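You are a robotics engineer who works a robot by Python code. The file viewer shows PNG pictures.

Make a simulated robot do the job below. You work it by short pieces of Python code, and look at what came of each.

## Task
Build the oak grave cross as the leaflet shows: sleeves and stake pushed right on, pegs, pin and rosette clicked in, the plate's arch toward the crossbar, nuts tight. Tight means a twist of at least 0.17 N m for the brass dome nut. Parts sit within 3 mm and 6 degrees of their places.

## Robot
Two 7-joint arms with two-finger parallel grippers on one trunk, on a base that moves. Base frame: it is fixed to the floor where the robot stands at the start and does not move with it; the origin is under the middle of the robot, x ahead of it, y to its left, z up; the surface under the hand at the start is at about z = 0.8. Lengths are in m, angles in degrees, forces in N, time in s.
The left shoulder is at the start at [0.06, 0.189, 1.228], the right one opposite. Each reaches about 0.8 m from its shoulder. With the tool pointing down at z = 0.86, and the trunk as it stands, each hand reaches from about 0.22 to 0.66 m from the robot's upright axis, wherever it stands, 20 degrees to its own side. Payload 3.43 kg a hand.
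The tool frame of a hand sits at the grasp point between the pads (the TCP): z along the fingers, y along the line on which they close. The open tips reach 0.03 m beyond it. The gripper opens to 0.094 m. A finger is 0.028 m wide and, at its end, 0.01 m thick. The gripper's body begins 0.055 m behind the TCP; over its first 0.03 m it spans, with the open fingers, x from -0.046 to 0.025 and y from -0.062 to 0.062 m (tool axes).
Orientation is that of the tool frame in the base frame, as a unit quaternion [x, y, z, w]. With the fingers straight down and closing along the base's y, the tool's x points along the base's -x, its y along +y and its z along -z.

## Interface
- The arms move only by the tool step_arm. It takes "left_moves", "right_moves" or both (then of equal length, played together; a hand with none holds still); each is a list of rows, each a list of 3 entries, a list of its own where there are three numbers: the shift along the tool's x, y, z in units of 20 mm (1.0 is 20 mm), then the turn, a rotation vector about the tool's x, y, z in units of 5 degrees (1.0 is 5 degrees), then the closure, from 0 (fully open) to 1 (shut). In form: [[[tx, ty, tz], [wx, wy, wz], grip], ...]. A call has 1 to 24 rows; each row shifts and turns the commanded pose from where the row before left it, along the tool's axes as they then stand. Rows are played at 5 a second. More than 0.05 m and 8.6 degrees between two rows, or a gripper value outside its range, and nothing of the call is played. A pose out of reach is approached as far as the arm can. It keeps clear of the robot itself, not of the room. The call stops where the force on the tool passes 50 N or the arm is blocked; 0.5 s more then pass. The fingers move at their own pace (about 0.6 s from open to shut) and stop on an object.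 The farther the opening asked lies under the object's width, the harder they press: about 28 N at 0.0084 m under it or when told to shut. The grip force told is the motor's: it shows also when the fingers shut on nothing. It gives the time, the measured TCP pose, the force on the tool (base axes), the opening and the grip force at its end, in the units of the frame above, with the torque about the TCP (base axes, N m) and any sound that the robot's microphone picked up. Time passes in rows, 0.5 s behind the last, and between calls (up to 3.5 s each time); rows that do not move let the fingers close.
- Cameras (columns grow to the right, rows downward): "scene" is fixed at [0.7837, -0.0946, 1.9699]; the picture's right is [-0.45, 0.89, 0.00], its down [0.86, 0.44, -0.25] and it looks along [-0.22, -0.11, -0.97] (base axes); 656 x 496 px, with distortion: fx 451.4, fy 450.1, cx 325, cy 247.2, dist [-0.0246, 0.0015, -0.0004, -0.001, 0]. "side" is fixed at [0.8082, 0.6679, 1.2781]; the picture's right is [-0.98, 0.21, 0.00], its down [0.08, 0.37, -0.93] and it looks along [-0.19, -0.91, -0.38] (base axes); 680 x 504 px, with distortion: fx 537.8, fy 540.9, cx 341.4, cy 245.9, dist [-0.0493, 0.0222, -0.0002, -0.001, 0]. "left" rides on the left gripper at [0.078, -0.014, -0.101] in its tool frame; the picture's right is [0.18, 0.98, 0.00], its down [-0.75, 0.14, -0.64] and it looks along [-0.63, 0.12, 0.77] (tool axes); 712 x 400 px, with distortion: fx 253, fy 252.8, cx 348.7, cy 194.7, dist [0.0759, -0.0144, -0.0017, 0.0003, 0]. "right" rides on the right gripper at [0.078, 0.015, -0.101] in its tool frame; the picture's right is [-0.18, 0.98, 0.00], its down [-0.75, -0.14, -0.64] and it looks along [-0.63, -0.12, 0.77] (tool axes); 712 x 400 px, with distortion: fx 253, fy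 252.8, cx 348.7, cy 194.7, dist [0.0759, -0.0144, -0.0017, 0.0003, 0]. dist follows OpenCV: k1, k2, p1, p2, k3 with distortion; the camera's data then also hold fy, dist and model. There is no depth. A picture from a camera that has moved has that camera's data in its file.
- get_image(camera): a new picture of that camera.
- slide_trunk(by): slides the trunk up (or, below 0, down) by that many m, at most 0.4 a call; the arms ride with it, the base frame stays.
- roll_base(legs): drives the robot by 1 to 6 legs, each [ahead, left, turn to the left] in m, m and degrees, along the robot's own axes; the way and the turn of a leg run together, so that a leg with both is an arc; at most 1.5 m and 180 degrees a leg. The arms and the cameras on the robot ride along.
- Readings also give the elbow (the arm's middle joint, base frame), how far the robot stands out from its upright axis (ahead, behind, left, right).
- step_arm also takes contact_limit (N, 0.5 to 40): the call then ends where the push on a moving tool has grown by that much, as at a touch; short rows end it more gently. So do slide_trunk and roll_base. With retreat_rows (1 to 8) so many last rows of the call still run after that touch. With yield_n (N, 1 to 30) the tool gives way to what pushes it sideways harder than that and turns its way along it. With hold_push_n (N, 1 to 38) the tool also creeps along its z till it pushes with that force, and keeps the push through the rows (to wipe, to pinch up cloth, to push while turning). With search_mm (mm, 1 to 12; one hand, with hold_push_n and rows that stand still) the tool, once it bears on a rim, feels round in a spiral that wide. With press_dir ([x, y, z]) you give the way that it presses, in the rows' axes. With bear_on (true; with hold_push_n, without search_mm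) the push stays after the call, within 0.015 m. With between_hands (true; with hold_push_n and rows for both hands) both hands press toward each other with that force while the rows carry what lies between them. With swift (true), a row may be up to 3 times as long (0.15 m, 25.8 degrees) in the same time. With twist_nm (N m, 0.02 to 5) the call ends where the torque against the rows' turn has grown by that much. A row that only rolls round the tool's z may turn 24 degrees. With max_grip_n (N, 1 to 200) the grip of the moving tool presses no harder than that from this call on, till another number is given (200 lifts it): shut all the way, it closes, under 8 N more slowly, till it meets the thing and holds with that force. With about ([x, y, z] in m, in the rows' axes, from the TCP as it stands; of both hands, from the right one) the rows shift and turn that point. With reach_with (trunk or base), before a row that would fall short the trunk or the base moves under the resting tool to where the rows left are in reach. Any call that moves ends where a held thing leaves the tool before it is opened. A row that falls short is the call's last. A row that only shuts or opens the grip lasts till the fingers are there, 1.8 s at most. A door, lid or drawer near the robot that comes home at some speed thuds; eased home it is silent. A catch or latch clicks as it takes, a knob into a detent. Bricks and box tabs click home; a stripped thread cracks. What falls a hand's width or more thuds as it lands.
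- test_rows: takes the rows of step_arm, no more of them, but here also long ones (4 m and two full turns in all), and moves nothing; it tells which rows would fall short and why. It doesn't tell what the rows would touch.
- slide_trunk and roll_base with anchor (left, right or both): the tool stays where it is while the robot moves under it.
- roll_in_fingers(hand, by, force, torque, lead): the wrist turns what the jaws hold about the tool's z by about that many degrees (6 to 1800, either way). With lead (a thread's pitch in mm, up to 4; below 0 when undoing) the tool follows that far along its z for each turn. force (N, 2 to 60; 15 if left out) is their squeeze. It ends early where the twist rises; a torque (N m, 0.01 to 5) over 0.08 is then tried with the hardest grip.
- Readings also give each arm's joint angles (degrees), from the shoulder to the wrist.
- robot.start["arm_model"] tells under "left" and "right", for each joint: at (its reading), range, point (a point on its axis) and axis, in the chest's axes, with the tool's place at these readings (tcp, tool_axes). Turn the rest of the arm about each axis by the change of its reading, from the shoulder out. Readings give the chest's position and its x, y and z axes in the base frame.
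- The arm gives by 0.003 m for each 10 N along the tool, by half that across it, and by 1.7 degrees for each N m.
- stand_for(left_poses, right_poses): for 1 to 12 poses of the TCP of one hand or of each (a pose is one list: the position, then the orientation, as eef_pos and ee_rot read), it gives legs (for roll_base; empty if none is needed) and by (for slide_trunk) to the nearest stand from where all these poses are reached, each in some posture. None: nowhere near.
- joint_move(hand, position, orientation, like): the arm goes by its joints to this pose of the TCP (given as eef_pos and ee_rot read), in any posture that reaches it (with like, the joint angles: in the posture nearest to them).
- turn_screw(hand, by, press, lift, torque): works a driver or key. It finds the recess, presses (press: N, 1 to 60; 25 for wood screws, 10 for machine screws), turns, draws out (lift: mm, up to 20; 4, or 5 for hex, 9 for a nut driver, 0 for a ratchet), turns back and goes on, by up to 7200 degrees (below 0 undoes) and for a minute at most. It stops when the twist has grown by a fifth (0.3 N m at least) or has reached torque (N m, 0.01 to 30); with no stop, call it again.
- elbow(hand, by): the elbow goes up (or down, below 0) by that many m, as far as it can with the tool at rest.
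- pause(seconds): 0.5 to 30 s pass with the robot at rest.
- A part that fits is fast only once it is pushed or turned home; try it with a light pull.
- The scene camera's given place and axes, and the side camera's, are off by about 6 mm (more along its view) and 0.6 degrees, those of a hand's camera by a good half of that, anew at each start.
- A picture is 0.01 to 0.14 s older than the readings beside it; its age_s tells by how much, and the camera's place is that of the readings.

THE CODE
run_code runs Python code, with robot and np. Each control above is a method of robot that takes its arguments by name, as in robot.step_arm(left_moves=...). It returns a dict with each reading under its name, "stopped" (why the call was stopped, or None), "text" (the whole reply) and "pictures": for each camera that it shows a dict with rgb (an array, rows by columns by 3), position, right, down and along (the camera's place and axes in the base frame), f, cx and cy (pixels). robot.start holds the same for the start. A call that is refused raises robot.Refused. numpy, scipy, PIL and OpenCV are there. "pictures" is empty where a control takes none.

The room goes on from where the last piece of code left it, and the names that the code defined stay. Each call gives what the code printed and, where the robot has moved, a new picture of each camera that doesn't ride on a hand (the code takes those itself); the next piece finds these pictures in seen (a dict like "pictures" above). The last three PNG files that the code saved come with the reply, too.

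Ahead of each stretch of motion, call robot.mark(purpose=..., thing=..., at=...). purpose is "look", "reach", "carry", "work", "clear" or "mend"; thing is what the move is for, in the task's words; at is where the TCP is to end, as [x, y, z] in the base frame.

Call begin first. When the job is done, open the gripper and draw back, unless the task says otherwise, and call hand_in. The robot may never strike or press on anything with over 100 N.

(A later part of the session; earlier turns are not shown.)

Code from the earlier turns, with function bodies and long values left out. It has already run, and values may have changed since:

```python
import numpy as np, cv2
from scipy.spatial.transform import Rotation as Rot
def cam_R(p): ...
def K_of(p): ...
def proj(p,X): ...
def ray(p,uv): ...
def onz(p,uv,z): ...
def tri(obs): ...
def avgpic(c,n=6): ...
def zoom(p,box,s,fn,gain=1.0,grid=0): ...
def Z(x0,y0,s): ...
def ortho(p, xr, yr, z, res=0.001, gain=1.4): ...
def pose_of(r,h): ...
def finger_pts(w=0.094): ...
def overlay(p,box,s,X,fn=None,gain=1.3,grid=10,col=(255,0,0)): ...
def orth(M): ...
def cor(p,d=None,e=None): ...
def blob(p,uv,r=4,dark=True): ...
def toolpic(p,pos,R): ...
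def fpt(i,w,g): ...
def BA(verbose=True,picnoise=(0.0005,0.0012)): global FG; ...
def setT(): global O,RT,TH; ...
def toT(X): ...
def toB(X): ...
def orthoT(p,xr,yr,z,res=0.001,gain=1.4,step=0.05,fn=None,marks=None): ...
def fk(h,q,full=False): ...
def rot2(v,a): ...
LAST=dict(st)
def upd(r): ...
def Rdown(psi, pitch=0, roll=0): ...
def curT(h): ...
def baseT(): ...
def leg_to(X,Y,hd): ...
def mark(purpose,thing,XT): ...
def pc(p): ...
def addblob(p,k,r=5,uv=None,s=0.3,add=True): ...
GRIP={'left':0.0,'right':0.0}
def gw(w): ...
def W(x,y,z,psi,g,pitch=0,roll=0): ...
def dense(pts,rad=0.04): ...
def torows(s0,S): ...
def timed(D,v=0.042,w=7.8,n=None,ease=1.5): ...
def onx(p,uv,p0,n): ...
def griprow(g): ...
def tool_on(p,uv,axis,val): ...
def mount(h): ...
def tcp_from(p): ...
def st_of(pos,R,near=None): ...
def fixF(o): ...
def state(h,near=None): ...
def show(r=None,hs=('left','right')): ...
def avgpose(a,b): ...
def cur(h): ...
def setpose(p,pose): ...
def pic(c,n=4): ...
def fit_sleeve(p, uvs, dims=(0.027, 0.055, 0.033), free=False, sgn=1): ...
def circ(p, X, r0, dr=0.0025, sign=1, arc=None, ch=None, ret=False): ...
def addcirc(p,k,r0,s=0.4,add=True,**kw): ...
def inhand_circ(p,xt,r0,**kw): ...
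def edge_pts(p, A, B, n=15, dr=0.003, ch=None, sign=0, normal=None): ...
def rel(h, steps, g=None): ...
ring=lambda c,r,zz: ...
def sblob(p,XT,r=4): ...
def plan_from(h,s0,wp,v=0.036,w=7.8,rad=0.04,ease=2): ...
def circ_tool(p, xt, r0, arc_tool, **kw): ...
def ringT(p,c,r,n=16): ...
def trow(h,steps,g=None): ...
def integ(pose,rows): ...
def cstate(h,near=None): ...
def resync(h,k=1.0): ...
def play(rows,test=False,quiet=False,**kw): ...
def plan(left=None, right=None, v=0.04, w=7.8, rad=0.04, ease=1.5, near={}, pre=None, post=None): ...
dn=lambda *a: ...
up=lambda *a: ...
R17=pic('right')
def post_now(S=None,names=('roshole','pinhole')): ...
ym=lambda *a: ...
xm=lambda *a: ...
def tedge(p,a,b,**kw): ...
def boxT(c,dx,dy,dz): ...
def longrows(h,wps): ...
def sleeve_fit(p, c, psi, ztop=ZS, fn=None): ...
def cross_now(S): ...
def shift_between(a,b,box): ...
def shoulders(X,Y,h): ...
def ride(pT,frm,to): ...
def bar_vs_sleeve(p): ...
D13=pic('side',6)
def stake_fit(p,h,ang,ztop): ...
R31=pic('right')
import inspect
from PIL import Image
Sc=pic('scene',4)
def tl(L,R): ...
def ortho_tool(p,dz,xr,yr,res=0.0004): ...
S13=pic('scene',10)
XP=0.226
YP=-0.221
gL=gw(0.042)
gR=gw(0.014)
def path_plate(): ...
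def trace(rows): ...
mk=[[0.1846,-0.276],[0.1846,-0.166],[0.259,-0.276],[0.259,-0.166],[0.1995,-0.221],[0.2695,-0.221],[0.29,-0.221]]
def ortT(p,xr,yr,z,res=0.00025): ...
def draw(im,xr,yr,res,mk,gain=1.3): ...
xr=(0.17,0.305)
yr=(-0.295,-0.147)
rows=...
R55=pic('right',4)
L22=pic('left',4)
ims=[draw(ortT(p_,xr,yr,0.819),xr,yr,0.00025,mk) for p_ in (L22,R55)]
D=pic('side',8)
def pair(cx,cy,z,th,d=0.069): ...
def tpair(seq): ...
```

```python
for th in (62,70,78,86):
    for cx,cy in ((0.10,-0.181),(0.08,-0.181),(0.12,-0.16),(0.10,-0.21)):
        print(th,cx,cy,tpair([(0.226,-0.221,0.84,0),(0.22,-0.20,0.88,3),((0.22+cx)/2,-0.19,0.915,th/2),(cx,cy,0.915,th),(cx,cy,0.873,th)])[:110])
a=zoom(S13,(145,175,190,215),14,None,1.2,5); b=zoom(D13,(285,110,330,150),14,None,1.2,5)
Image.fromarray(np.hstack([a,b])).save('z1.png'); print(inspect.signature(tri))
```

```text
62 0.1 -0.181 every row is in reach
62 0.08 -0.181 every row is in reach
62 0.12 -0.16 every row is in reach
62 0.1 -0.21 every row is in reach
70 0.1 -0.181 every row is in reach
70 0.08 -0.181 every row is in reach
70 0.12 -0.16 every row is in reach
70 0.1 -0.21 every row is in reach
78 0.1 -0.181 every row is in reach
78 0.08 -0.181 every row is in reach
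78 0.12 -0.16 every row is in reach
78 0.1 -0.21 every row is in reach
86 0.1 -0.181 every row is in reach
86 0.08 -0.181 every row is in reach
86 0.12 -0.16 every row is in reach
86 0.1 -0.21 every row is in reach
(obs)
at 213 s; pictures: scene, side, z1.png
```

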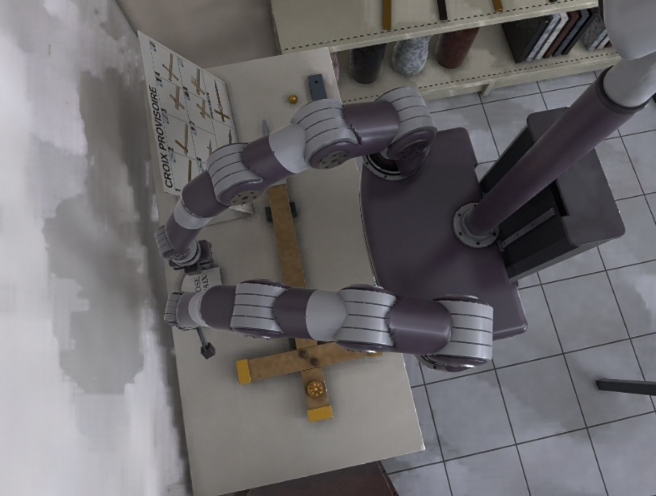

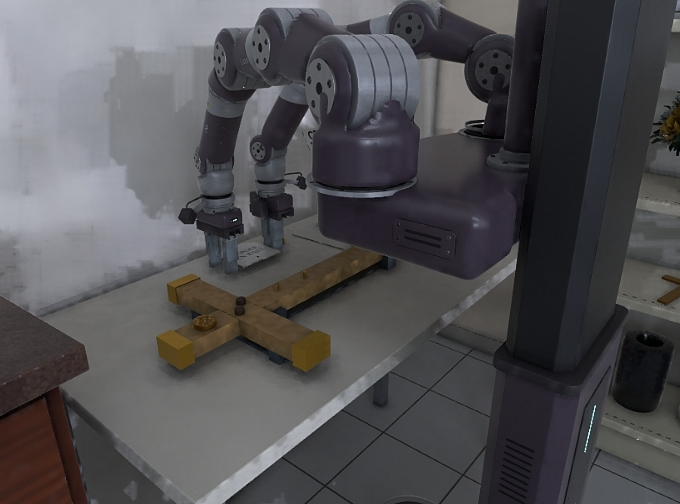

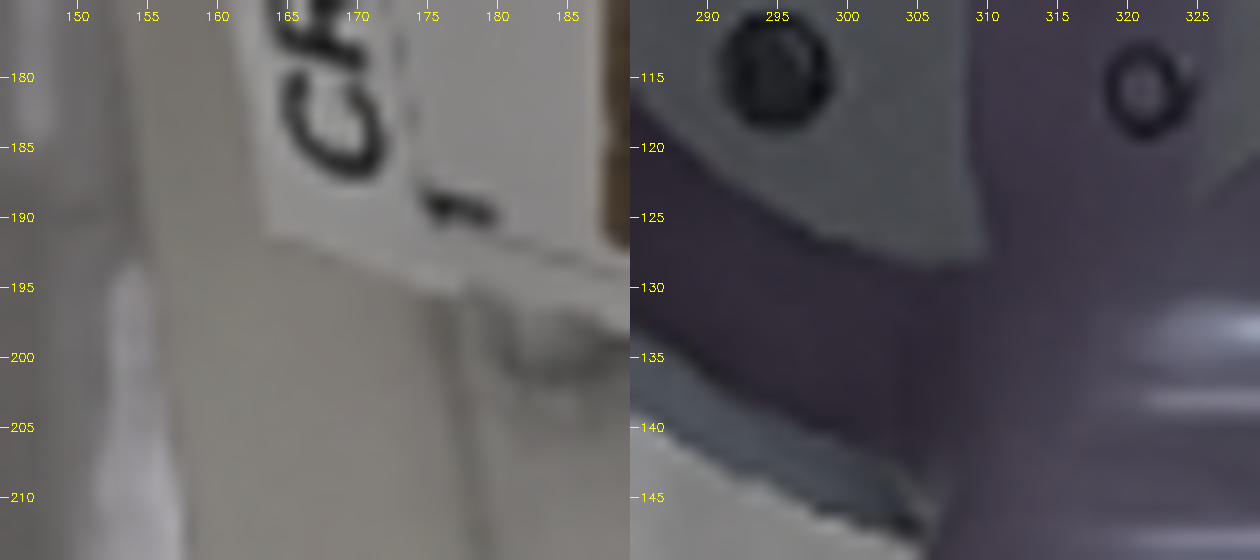

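```python
mark('work','plate',[XP,YP-0.069,0.838])
resync('left'); resync('right')
def mid_about():
    pl,Rl=cur('left'); pr,Rr=cur('right'); return ((pl-pr)/2@Rr)
rows={'left_moves':[griprow(GRIP['left'])]*7,'right_moves':[griprow(GRIP['right'])]*7}
try:
    r=play(rows,between_hands=True,hold_push_n=14,about=mid_about().tolist())
    print(r['text'])
except robot.Refused as e: print('refused',e)
R56=pic('right',4); L23=pic('left',4)
ims=[draw(ortT(p_,xr,yr,0.819),xr,yr,0.00025,mk) for p_ in (L23,R56)]
Image.fromarray(np.hstack(ims)).save('l.png')
```

```text
t 214.9 stopped: None
left [ 226.4 -150.6  838.7  -90.3    1.     0.1] F [-0.2  9.6  0.6] M [ 0.2  -0.04  0.06] w 0.0419 gf 0.0 q [-18.7, 77.2, 8.1, 56.7, -1.5, 38.2, -70.4]
right [ 224.4 -287.4  835.7   89.9    0.4   -0.1] F [ -0.8 -10.8   0.6] M [-0.2  -0.05 -0.01] w 0.0142 gf 0.0 q [-9.6, 68.9, 21.7, 54.3, -0.7, 35.0, -79.8]
base [-0.322 -0.181  0.224] chest z 1.224
time: 214.9
left_eef_pos: [0.8241, -0.4078, 0.8395]
left_ee_rot: [0.946, 0.325, 0.008, -0.004]
left_wrist_force: [7.4, 6.1, 0.6]
left_mean force: [7.64, 5.99, 1.37]
left_ft_torque: [0.09, -0.18, 0.06]
left_grip_width: 0.0419
left_grip_force: 0.0
left_joint angles: [-18.7, 77.2, 8.1, 56.7, -1.5, 38.2, -70.4]
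left_elbow: [0.7523, -0.2203, 1.2381]
right_eef_pos: [0.7155, -0.4909, 0.8357]
right_ee_rot: [-0.327, 0.945, 0.0, -0.003]
right_wrist_force: [-9.0, -6.1, 0.6]
right_mean force: [-7.57, -6.52, 0.98]
right_ft_torque: [-0.16, 0.13, -0.01]
right_grip_width: 0.0142
right_grip_force: 0.0
right_joint angles: [-9.6, 68.9, 21.7, 54.3, -0.7, 35.0, -79.8]
right_elbow: [0.5792, -0.3656, 1.2438]
left joints allow a turn about the tool's z of: [100.0, -240.0]
right joints allow a turn about the tool's z of: [250.0, -90.0]
trunk travel left (down, up): [-0.796, 0.194]
robot x, y, heading: [0.4612, 0.0037, -51.5]
stands out: [0.597, 0.247, 0.271, 0.265]
chest position: [0.4639, 0.0015, 1.224]
chest axes: [[0.6193, -0.7851, -0.0025], [0.7851, 0.6193, 0.0004], [0.0013, -0.0022, 1.0]]
at 215 s; pictures: scene, side, l.png
```

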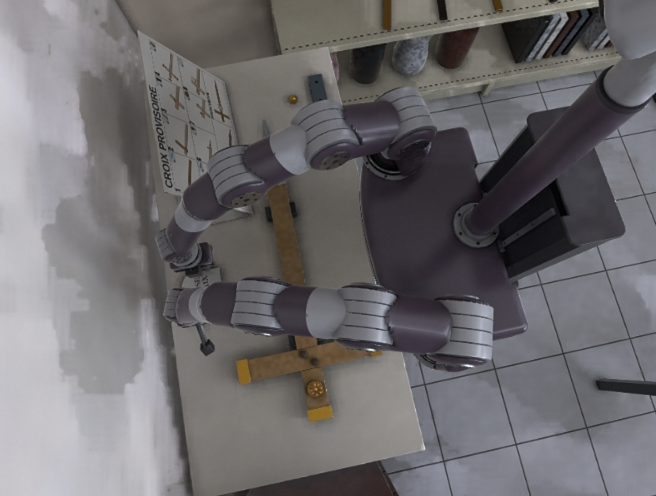

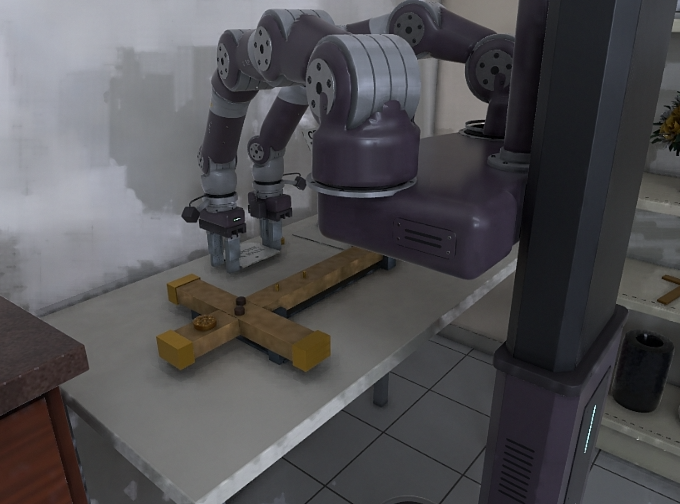

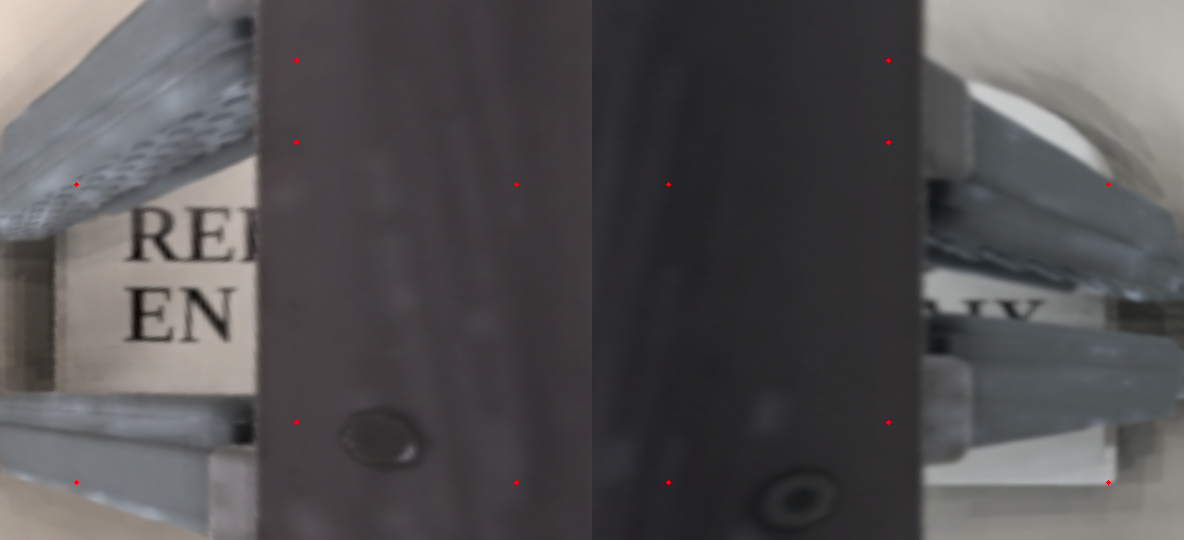

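```python
ORI={'left':orth(L22['tcp'][1]*0.5+Rdown(-90.2,0,0)*0.5),'right':orth(R55['tcp'][1]*0.5+Rdown(89.9,0,0)*0.5)}
def both_rows(steps):
    # steps: table-frame shifts of the plate's middle and yaw (deg)
    out={}; new={}
    for h in ('left','right'):
        R=ORI[h].copy(); rows=[]
        for s in steps:
            w=R.T@np.array([0,0,np.radians(s[3] if len(s)>3 else 0)])
            rows.append([(R.T@(RT@np.array(s[:3],float))/0.02).tolist(),(np.degrees(w)/5).tolist(),float(GRIP[h])])
            R=R@Rot.from_rotvec(w).as_matrix()
        out[h+'_moves']=rows; new[h]=R
    return out,new
def both(steps,F=15,**kw):
    rows,new=both_rows(steps)
    r=play(rows,between_hands=True,hold_push_n=F,about=mid_about().tolist(),**kw)
    if not r['stopped']: ORI.update(new)
    print('TCP distance',np.linalg.norm(cur('left')[0]-cur('right')[0]).round(4),'middle',toT((cur('left')[0]+cur('right')[0])/2).round(4))
    if 'left_mean force' in r: print('mean F',(np.array(r['left_mean force'])@RT).round(1),(np.array(r['right_mean force'])@RT).round(1))
    return r
mark('carry','plate',[XP,YP-0.064,0.856])
r=both([(0,0,0),(0,0,0),(0,0,0.001),(0,0,0.002),(0,0.0005,0.004),(0,0.002,0.006),(0,0.003,0.005)])
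R57=pic('right',4); L24=pic('left',4)
print(shift_between(L23,L24,(325,185,380,225)),shift_between(R56,R57,(400,160,440,205)))
D=pic('side',8); zoom(D,(195,170,325,280),8,'z1.png',gain=1.3)
Image.fromarray(np.hstack([zoom(p_,(280,110,450,250),4,None,1.3) for p_ in (L24,R57)])).save('l.png')
```

```text
t 216.7 stopped: None
left [ 224.8 -145.6  856.1  -90.1    0.7    0. ] F [ 0.1 14.5 -0.5] M [ 0.29 -0.01 -0.01] w 0.0419 gf 0.0 q [-18.0, 73.4, 9.1, 60.0, -1.1, 37.6, -71.2]
right [ 224.5 -280.5  855.8   89.9    0.4   -0.1] F [ -0.4 -14.9  -0.4] M [-0.3   0.05 -0.02] w 0.0142 gf 0.0 q [-10.3, 65.8, 22.0, 56.3, -0.8, 35.8, -78.9]
base [-0.322 -0.181  0.224] chest z 1.224
TCP distance 0.1348 middle [ 0.2246 -0.2131  0.8559]
(array([0.04, 0.13], dtype=float32), 0.99) (array([ 0.18, -0.96], dtype=float32), 0.95)
at 217 s; pictures: scene, side, z1.png, l.png
```

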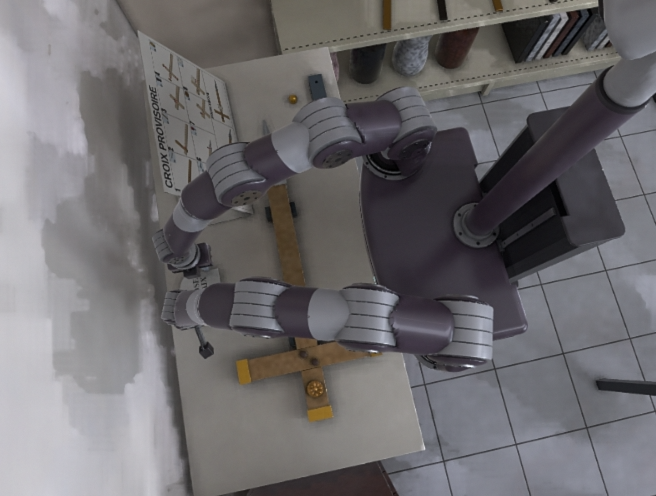

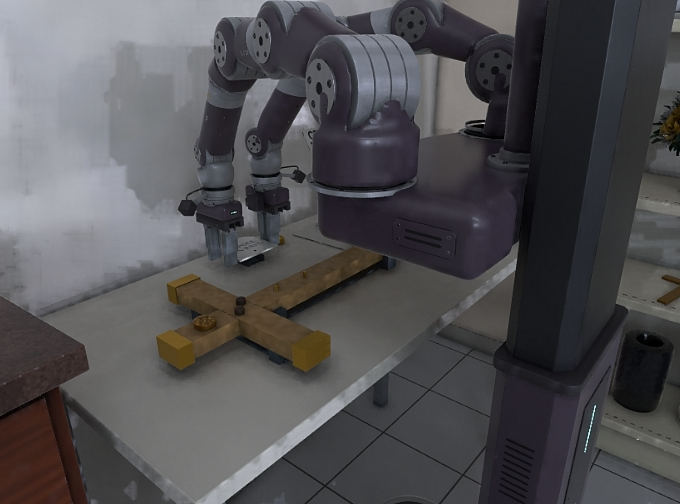

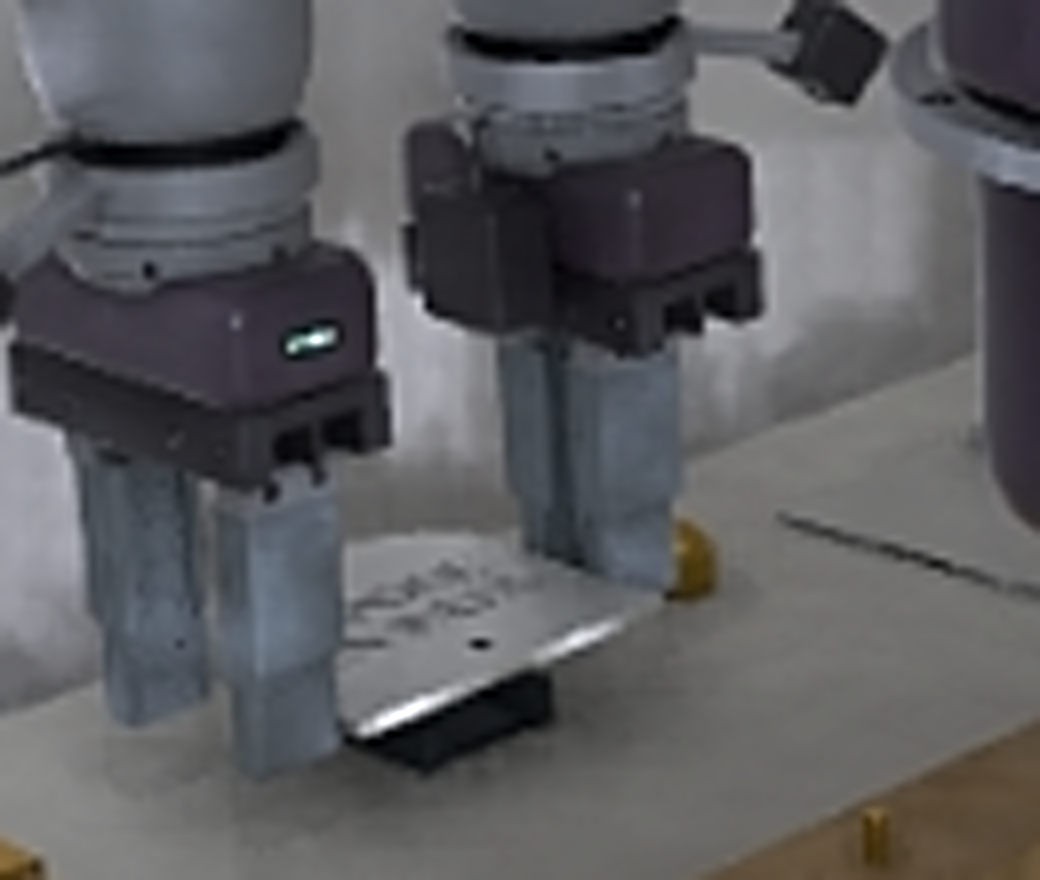

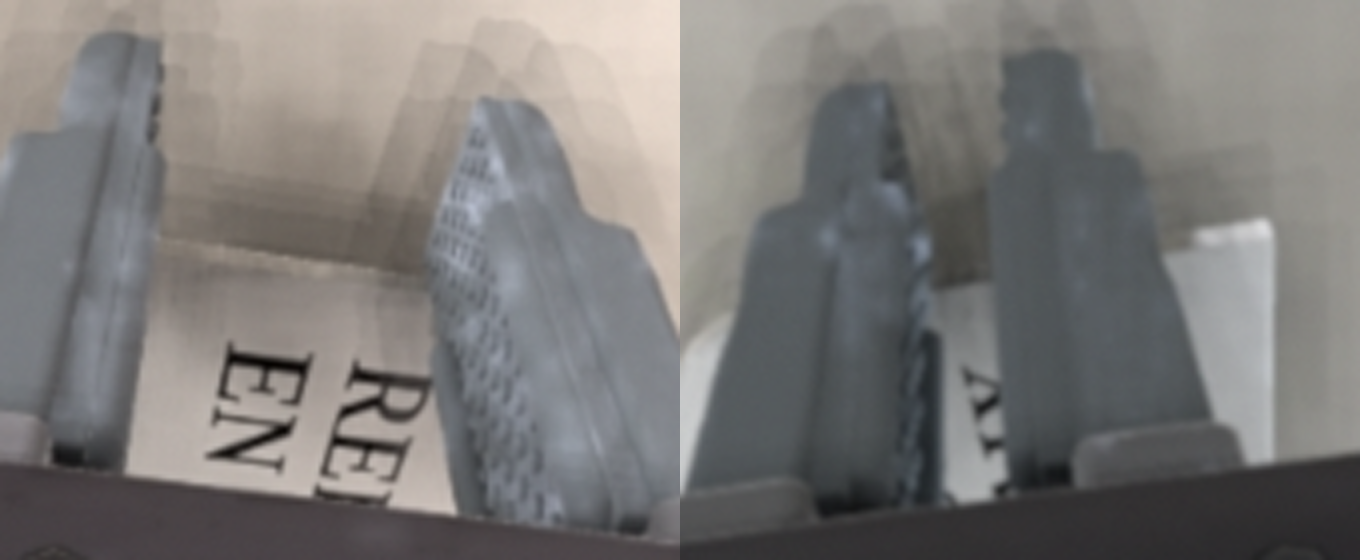

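```python
c0=toT((cur('left')[0]+cur('right')[0])/2)
n=22; u=np.arange(n+1)/n; s=u*u*(3-2*u)
c1=np.array([0.220,-0.185,0.905]); c2=np.array([0.093,-0.181,0.915])
C=((1-s)**2)[:,None]*c0+(2*s*(1-s))[:,None]*c1+(s**2)[:,None]*c2
TH_=62*s**1.5
steps=[tuple(C[i+1]-C[i])+(TH_[i+1]-TH_[i],) for i in range(n)]
print(np.abs(np.diff(C,axis=0)).max(),np.diff(TH_).max())
t=tpair([(C[i,0],C[i,1],C[i,2],TH_[i],0.068) for i in range(1,n+1)]); print(t)
if 'every row' in t:
    mark('carry','plate',[c2[0]+0.06,c2[1]-0.032,c2[2]])
    r=both(steps)
    R58=pic('right',4); L25=pic('left',4)
    print(shift_between(L24,L25,(325,185,380,225)),shift_between(R57,R58,(400,160,440,205)))
    Image.fromarray(np.hstack([zoom(p_,(280,110,450,250),4,None,1.3) for p_ in (L25,R58)])).save('l.png')
```

```text
0.01150855485582214 4.907703848080814
every row is in reach
t 221.8 stopped: None
left [  34.9 -148.1  912.6  -27.9    1.2    0.1] F [-11.6   7.1  -0.1] M [0.19 0.19 0.11] w 0.0425 gf 1.3 q [-28.3, 38.2, 28.4, 103.8, 0.4, 10.6, 0.0]
right [ 155.3 -211.1  915.4  152.1    0.8   -0. ] F [11.1 -7.5 -0.7] M [-0.19 -0.21  0.1 ] w 0.0143 gf 0.4 q [-21.0, 46.2, 29.6, 74.4, -1.3, 29.1, -130.0]
base [-0.322 -0.181  0.224] chest z 1.224
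TCP distance 0.1358 middle [ 0.0951 -0.1796  0.914 ]
(array([0.43, 0.95], dtype=float32), 0.899) (array([-1.11,  8.56], dtype=float32), 0.534)
at 222 s; pictures: scene, side, l.png
```

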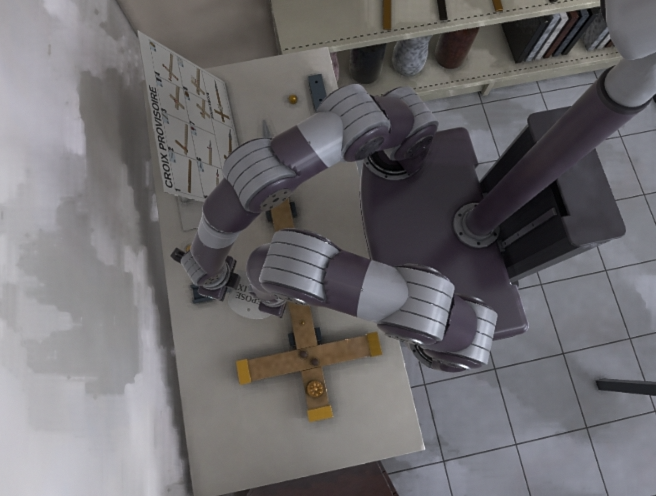

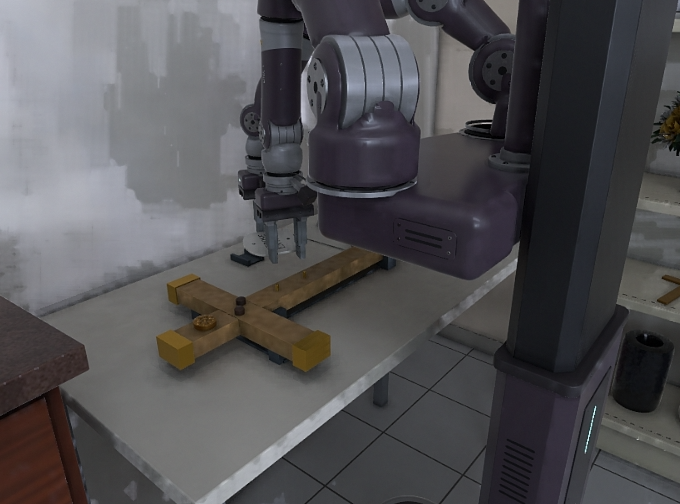

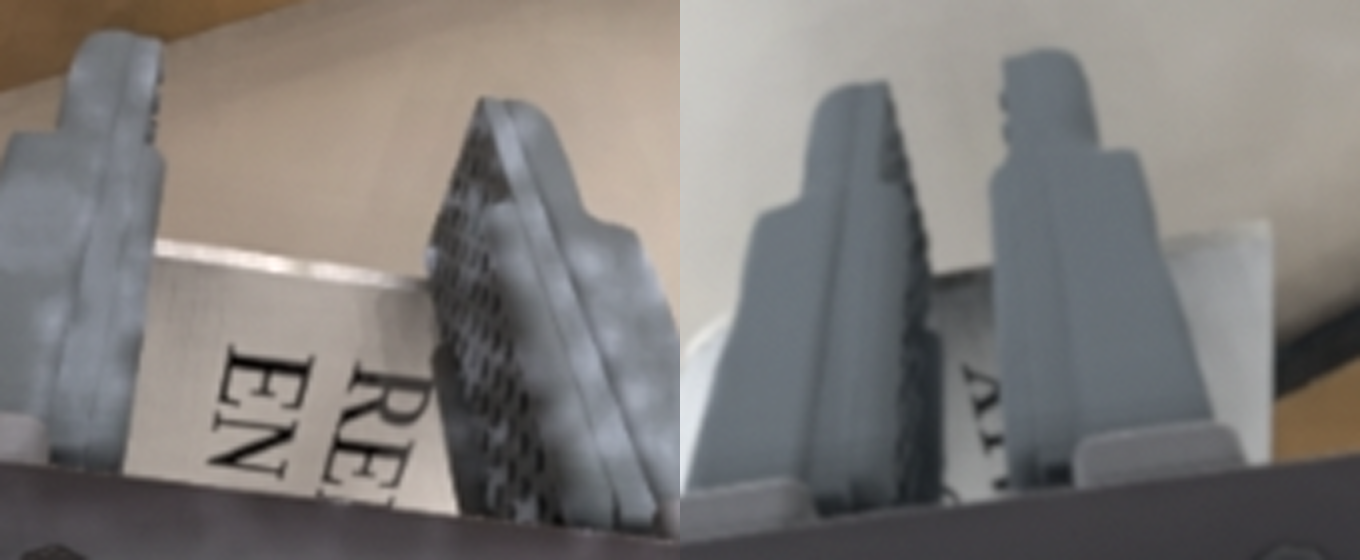

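```python
b=baseT(); mid=toT((cur('left')[0]+cur('right')[0])/2); yaw=(state('left')[3]+90+state('right')[3]-90)/2 if state('right')[3]>0 else None
print(b,mid,yaw)
hd=b[2]+90-yaw
a=np.radians(hd-b[2]); M=np.array([[np.cos(a),-np.sin(a)],[np.sin(a),np.cos(a)]])
goal=np.array([-0.001,-0.1315])-M@(mid[:2]-b[:2]); leg=leg_to(goal[0],goal[1],hd); print(goal,hd,leg)
R0_={h:cur(h)[1] for h in ORI}
mark('carry','plate',[0.068,-0.1315,0.915])
r=upd(robot.roll_base(legs=[leg])); show(r)
for h in ORI:
    resync(h)
db=np.radians(baseT()[2]-b[2]); Rz=Rot.from_rotvec([0,0,db]).as_matrix()
for h in ORI: ORI[h]=Rz@ORI[h]
print('middle',toT((cur('left')[0]+cur('right')[0])/2).round(4))
R59=pic('right',4); L26=pic('left',4)
print(shift_between(L25,L26,(325,185,380,225)))
Image.fromarray(np.clip(np.vstack([L26['rgb'],R59['rgb']]),0,255).astype(np.uint8)).resize((1246,1400),Image.LANCZOS).save('l.png')
```

```text
[-0.32161745 -0.18093018  0.22404404] [ 0.09510508 -0.1796464   0.91400693] 62.10094025820639
[-0.36868755 -0.32762542] 28.1231037861139 [-0.082368367623856, -0.13200424430281282, 27.8990597417936]
t 228.7 stopped: None
left [ -67.  -129.2  913.4    0.5    1.2    0.2] F [-14.1   1.   -0.9] M [0.04 0.3  0.11] w 0.0425 gf 0.9 q [-28.2, 38.1, 28.4, 103.8, 0.8, 10.7, -0.4]
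right [  69.7 -125.3  914.6 -179.6    0.7    0. ] F [13.2 -1.1 -0.5] M [-0.02 -0.32  0.01] w 0.0143 gf 0.4 q [-21.0, 46.3, 29.6, 74.3, -1.3, 29.0, -130.0]
base [-0.365 -0.321 28.324] chest z 1.2237
middle [ 0.0014 -0.1272  0.914 ]
(array([-0.09, -0.3 ], dtype=float32), 0.922)
at 229 s; pictures: scene, side, l.png
```

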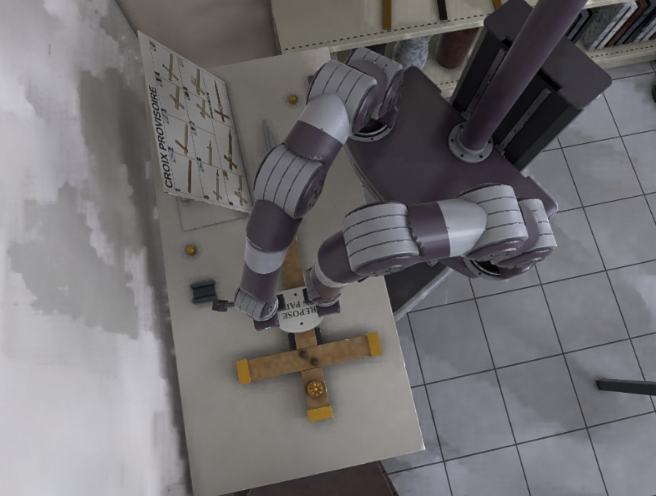

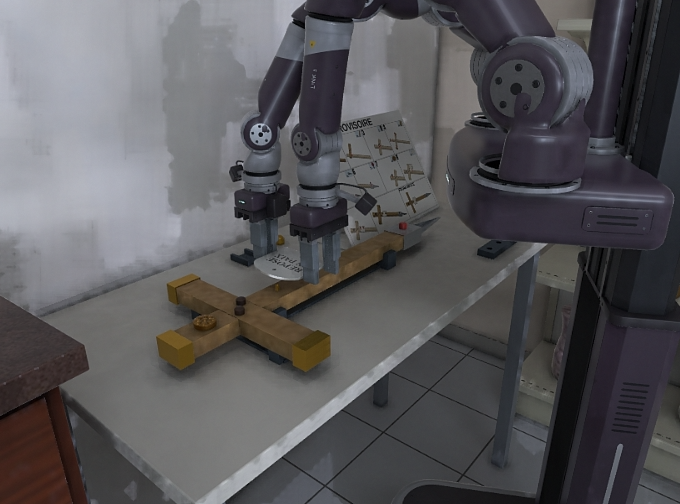

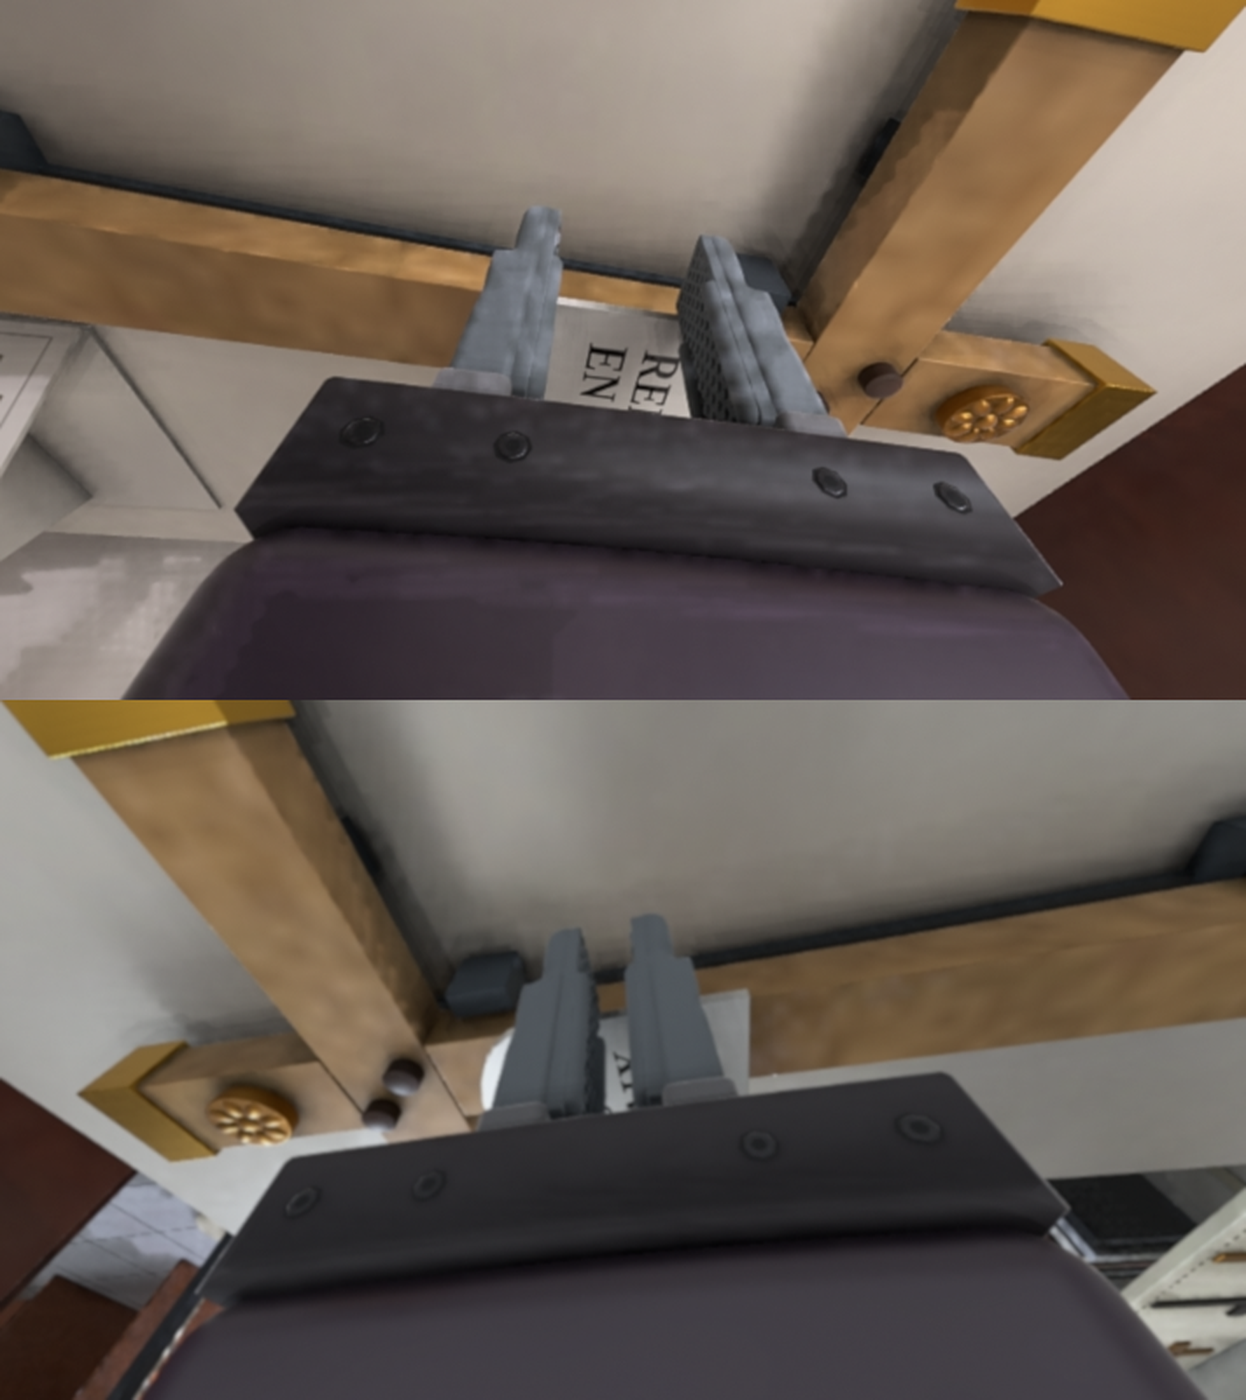

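```python
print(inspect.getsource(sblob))
S14=pic('scene',16); D14=pic('side',16)
xr2=(-0.075,0.075); yr2=(-0.20,0.04)
st=[[0,-0.088],[0,-0.158]]
a=draw(ortT(Sc,xr2,yr2,0.860,0.00025),xr2,yr2,0.00025,st); b=draw(ortT(S14,xr2,yr2,0.895,0.00025),xr2,yr2,0.00025,st)
Image.fromarray(np.vstack([a,b])).save('l.png')
for box in ((295,345,322,368),(230,355,262,388),(360,328,388,360),(303,400,338,424)):
    print(box,shift_between(Sc,S14,box),shift_between(S13,S14,box))
zoom(D14,(240,235,345,325),10,'z1.png',gain=1.3);
```

```text
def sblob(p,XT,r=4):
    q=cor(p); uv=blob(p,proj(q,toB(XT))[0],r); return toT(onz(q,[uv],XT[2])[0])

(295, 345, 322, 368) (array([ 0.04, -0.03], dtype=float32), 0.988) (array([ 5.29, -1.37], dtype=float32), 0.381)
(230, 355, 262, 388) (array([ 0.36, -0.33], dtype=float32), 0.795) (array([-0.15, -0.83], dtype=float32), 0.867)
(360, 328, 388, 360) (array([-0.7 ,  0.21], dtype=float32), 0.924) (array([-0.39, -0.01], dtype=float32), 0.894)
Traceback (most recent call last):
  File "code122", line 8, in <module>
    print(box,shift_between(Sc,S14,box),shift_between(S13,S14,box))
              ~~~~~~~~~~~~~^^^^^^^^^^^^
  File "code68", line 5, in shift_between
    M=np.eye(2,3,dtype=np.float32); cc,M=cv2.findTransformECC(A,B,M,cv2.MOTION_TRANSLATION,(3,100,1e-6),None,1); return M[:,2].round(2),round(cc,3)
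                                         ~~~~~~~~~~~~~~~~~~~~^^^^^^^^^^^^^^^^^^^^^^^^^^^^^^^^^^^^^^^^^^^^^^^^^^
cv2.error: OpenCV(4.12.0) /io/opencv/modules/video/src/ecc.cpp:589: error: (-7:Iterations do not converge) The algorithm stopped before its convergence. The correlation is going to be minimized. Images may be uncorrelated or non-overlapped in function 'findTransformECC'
at 229 s; pictures: l.png
```

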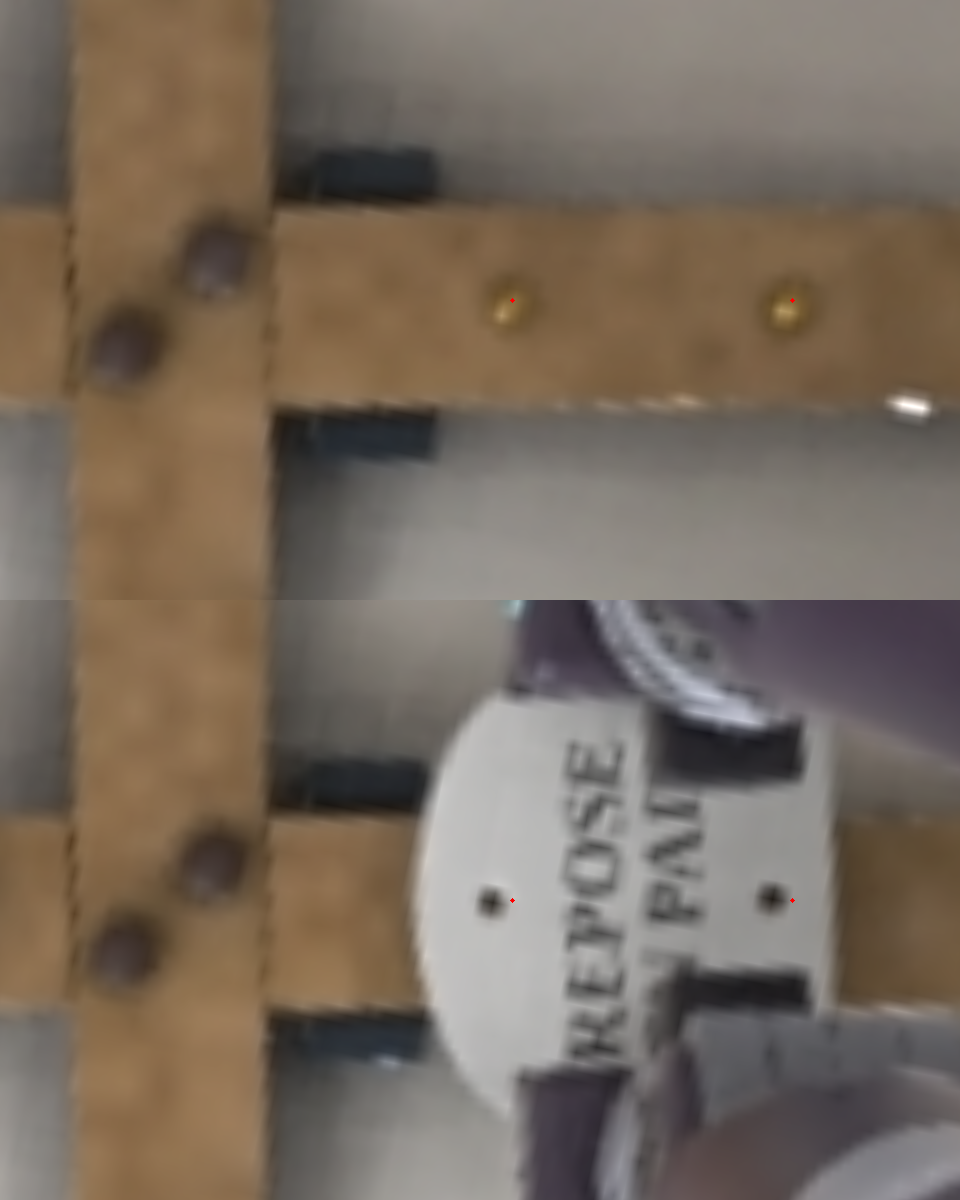

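```python
zoom(D14,(245,245,325,305),13,'z1.png',gain=1.3)
cand=[]
for nm,p_ in [(k,v) for k,v in globals().items() if isinstance(v,dict) and 'rgb' in v and k[0] in 'RL' and k[1:].isdigit()]:
    q=cor(p_); ok=[]
    for Y in (-0.088,-0.158):
        Xs=toB([0,Y,0.858]); d=Xs-np.array(q['position'])
        if d@np.array(q['along'])>0.02:
            uv=proj(q,Xs)[0]
            if 10<uv[0]<700 and 10<uv[1]<390 and (uv[1]<215 or uv[0]<130 or uv[0]>610) and np.linalg.norm(d)<0.4: ok.append((Y,uv.round(0).tolist(),round(float(np.linalg.norm(d)),2)))
    if ok: print(nm,toT(np.array(q['position'])).round(2),ok)
```

```text
L1 [-0.13  0.01  1.18] [(-0.088, [224.0, 69.0], 0.36), (-0.158, [151.0, 40.0], 0.38)]
R7 [ 0.03 -0.01  0.96] [(-0.088, [592.0, 19.0], 0.13)]
R11 [ 0.03 -0.05  0.99] [(-0.158, [461.0, 10.0], 0.18)]
R13 [ 0.03 -0.05  0.98] [(-0.158, [408.0, 95.0], 0.17)]
R16 [ 0.05 -0.07  1.01] [(-0.088, [459.0, 20.0], 0.16)]
R17 [ 0.05 -0.07  0.98] [(-0.088, [482.0, 22.0], 0.13)]
R19 [-0.13 -0.43  0.98] [(-0.088, [77.0, 318.0], 0.39), (-0.158, [62.0, 280.0], 0.33)]
R20 [-0.13 -0.44  0.95] [(-0.088, [48.0, 363.0], 0.38), (-0.158, [24.0, 331.0], 0.32)]
R31 [ 0.21 -0.13  1.03] [(-0.088, [62.0, 137.0], 0.28), (-0.158, [165.0, 199.0], 0.27)]
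R54 [ 0.21 -0.37  0.97] [(-0.088, [653.0, 321.0], 0.37)]
L21 [ 0.21 -0.07  0.97] [(-0.088, [203.0, 127.0], 0.24)]
R55 [ 0.21 -0.37  0.94] [(-0.088, [694.0, 359.0], 0.36)]
R57 [ 0.21 -0.35  0.95] [(-0.088, [679.0, 330.0], 0.35)]
L25 [-0.04 -0.13  1.01] [(-0.088, [447.0, 36.0], 0.17), (-0.158, [321.0, 81.0], 0.16)]
R59 [ 0.14 -0.14  1.01] [(-0.088, [321.0, 213.0], 0.22), (-0.158, [405.0, 202.0], 0.21)]
L26 [-0.14 -0.15  1.02] [(-0.088, [386.0, 212.0], 0.22), (-0.158, [303.0, 200.0], 0.21)]
at 229 s; pictures: z1.png
```

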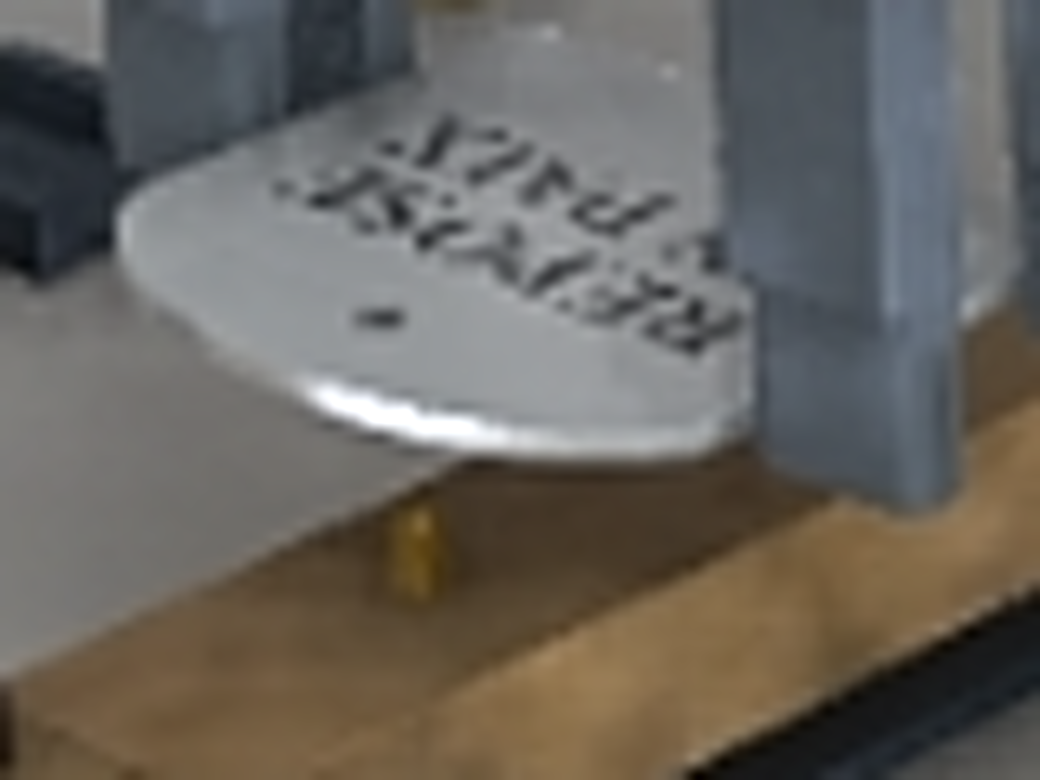

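```python
X=[toB([-0.0015+0.0025*np.cos(t),Y+0.0025*np.sin(t),z]) for Y in (-0.0872,-0.1572) for t in np.linspace(0,6.28,10,endpoint=False) for z in (0.8525,0.864)]
X+=[toB([x,-0.0032-0.0245,0.8525]) for x in np.arange(-0.1,0.1,0.005)]+[toB([-0.0015+s*0.0245,y,0.8525]) for s in (-1,1) for y in np.arange(-0.25,-0.03,0.005)]
overlay(cor(L25),(280,0,600,130),5,X,'z1.png',1.3,10,(0,255,0))
overlay(cor(R17),(330,0,560,190),5,X,'z2.png',1.3,10,(0,255,0))
overlay(cor(R31),(20,60,220,230),6,X,'z3.png',1.3,10,(0,255,0));
```

```text
at 229 s; pictures: z1.png, z2.png, z3.png
```

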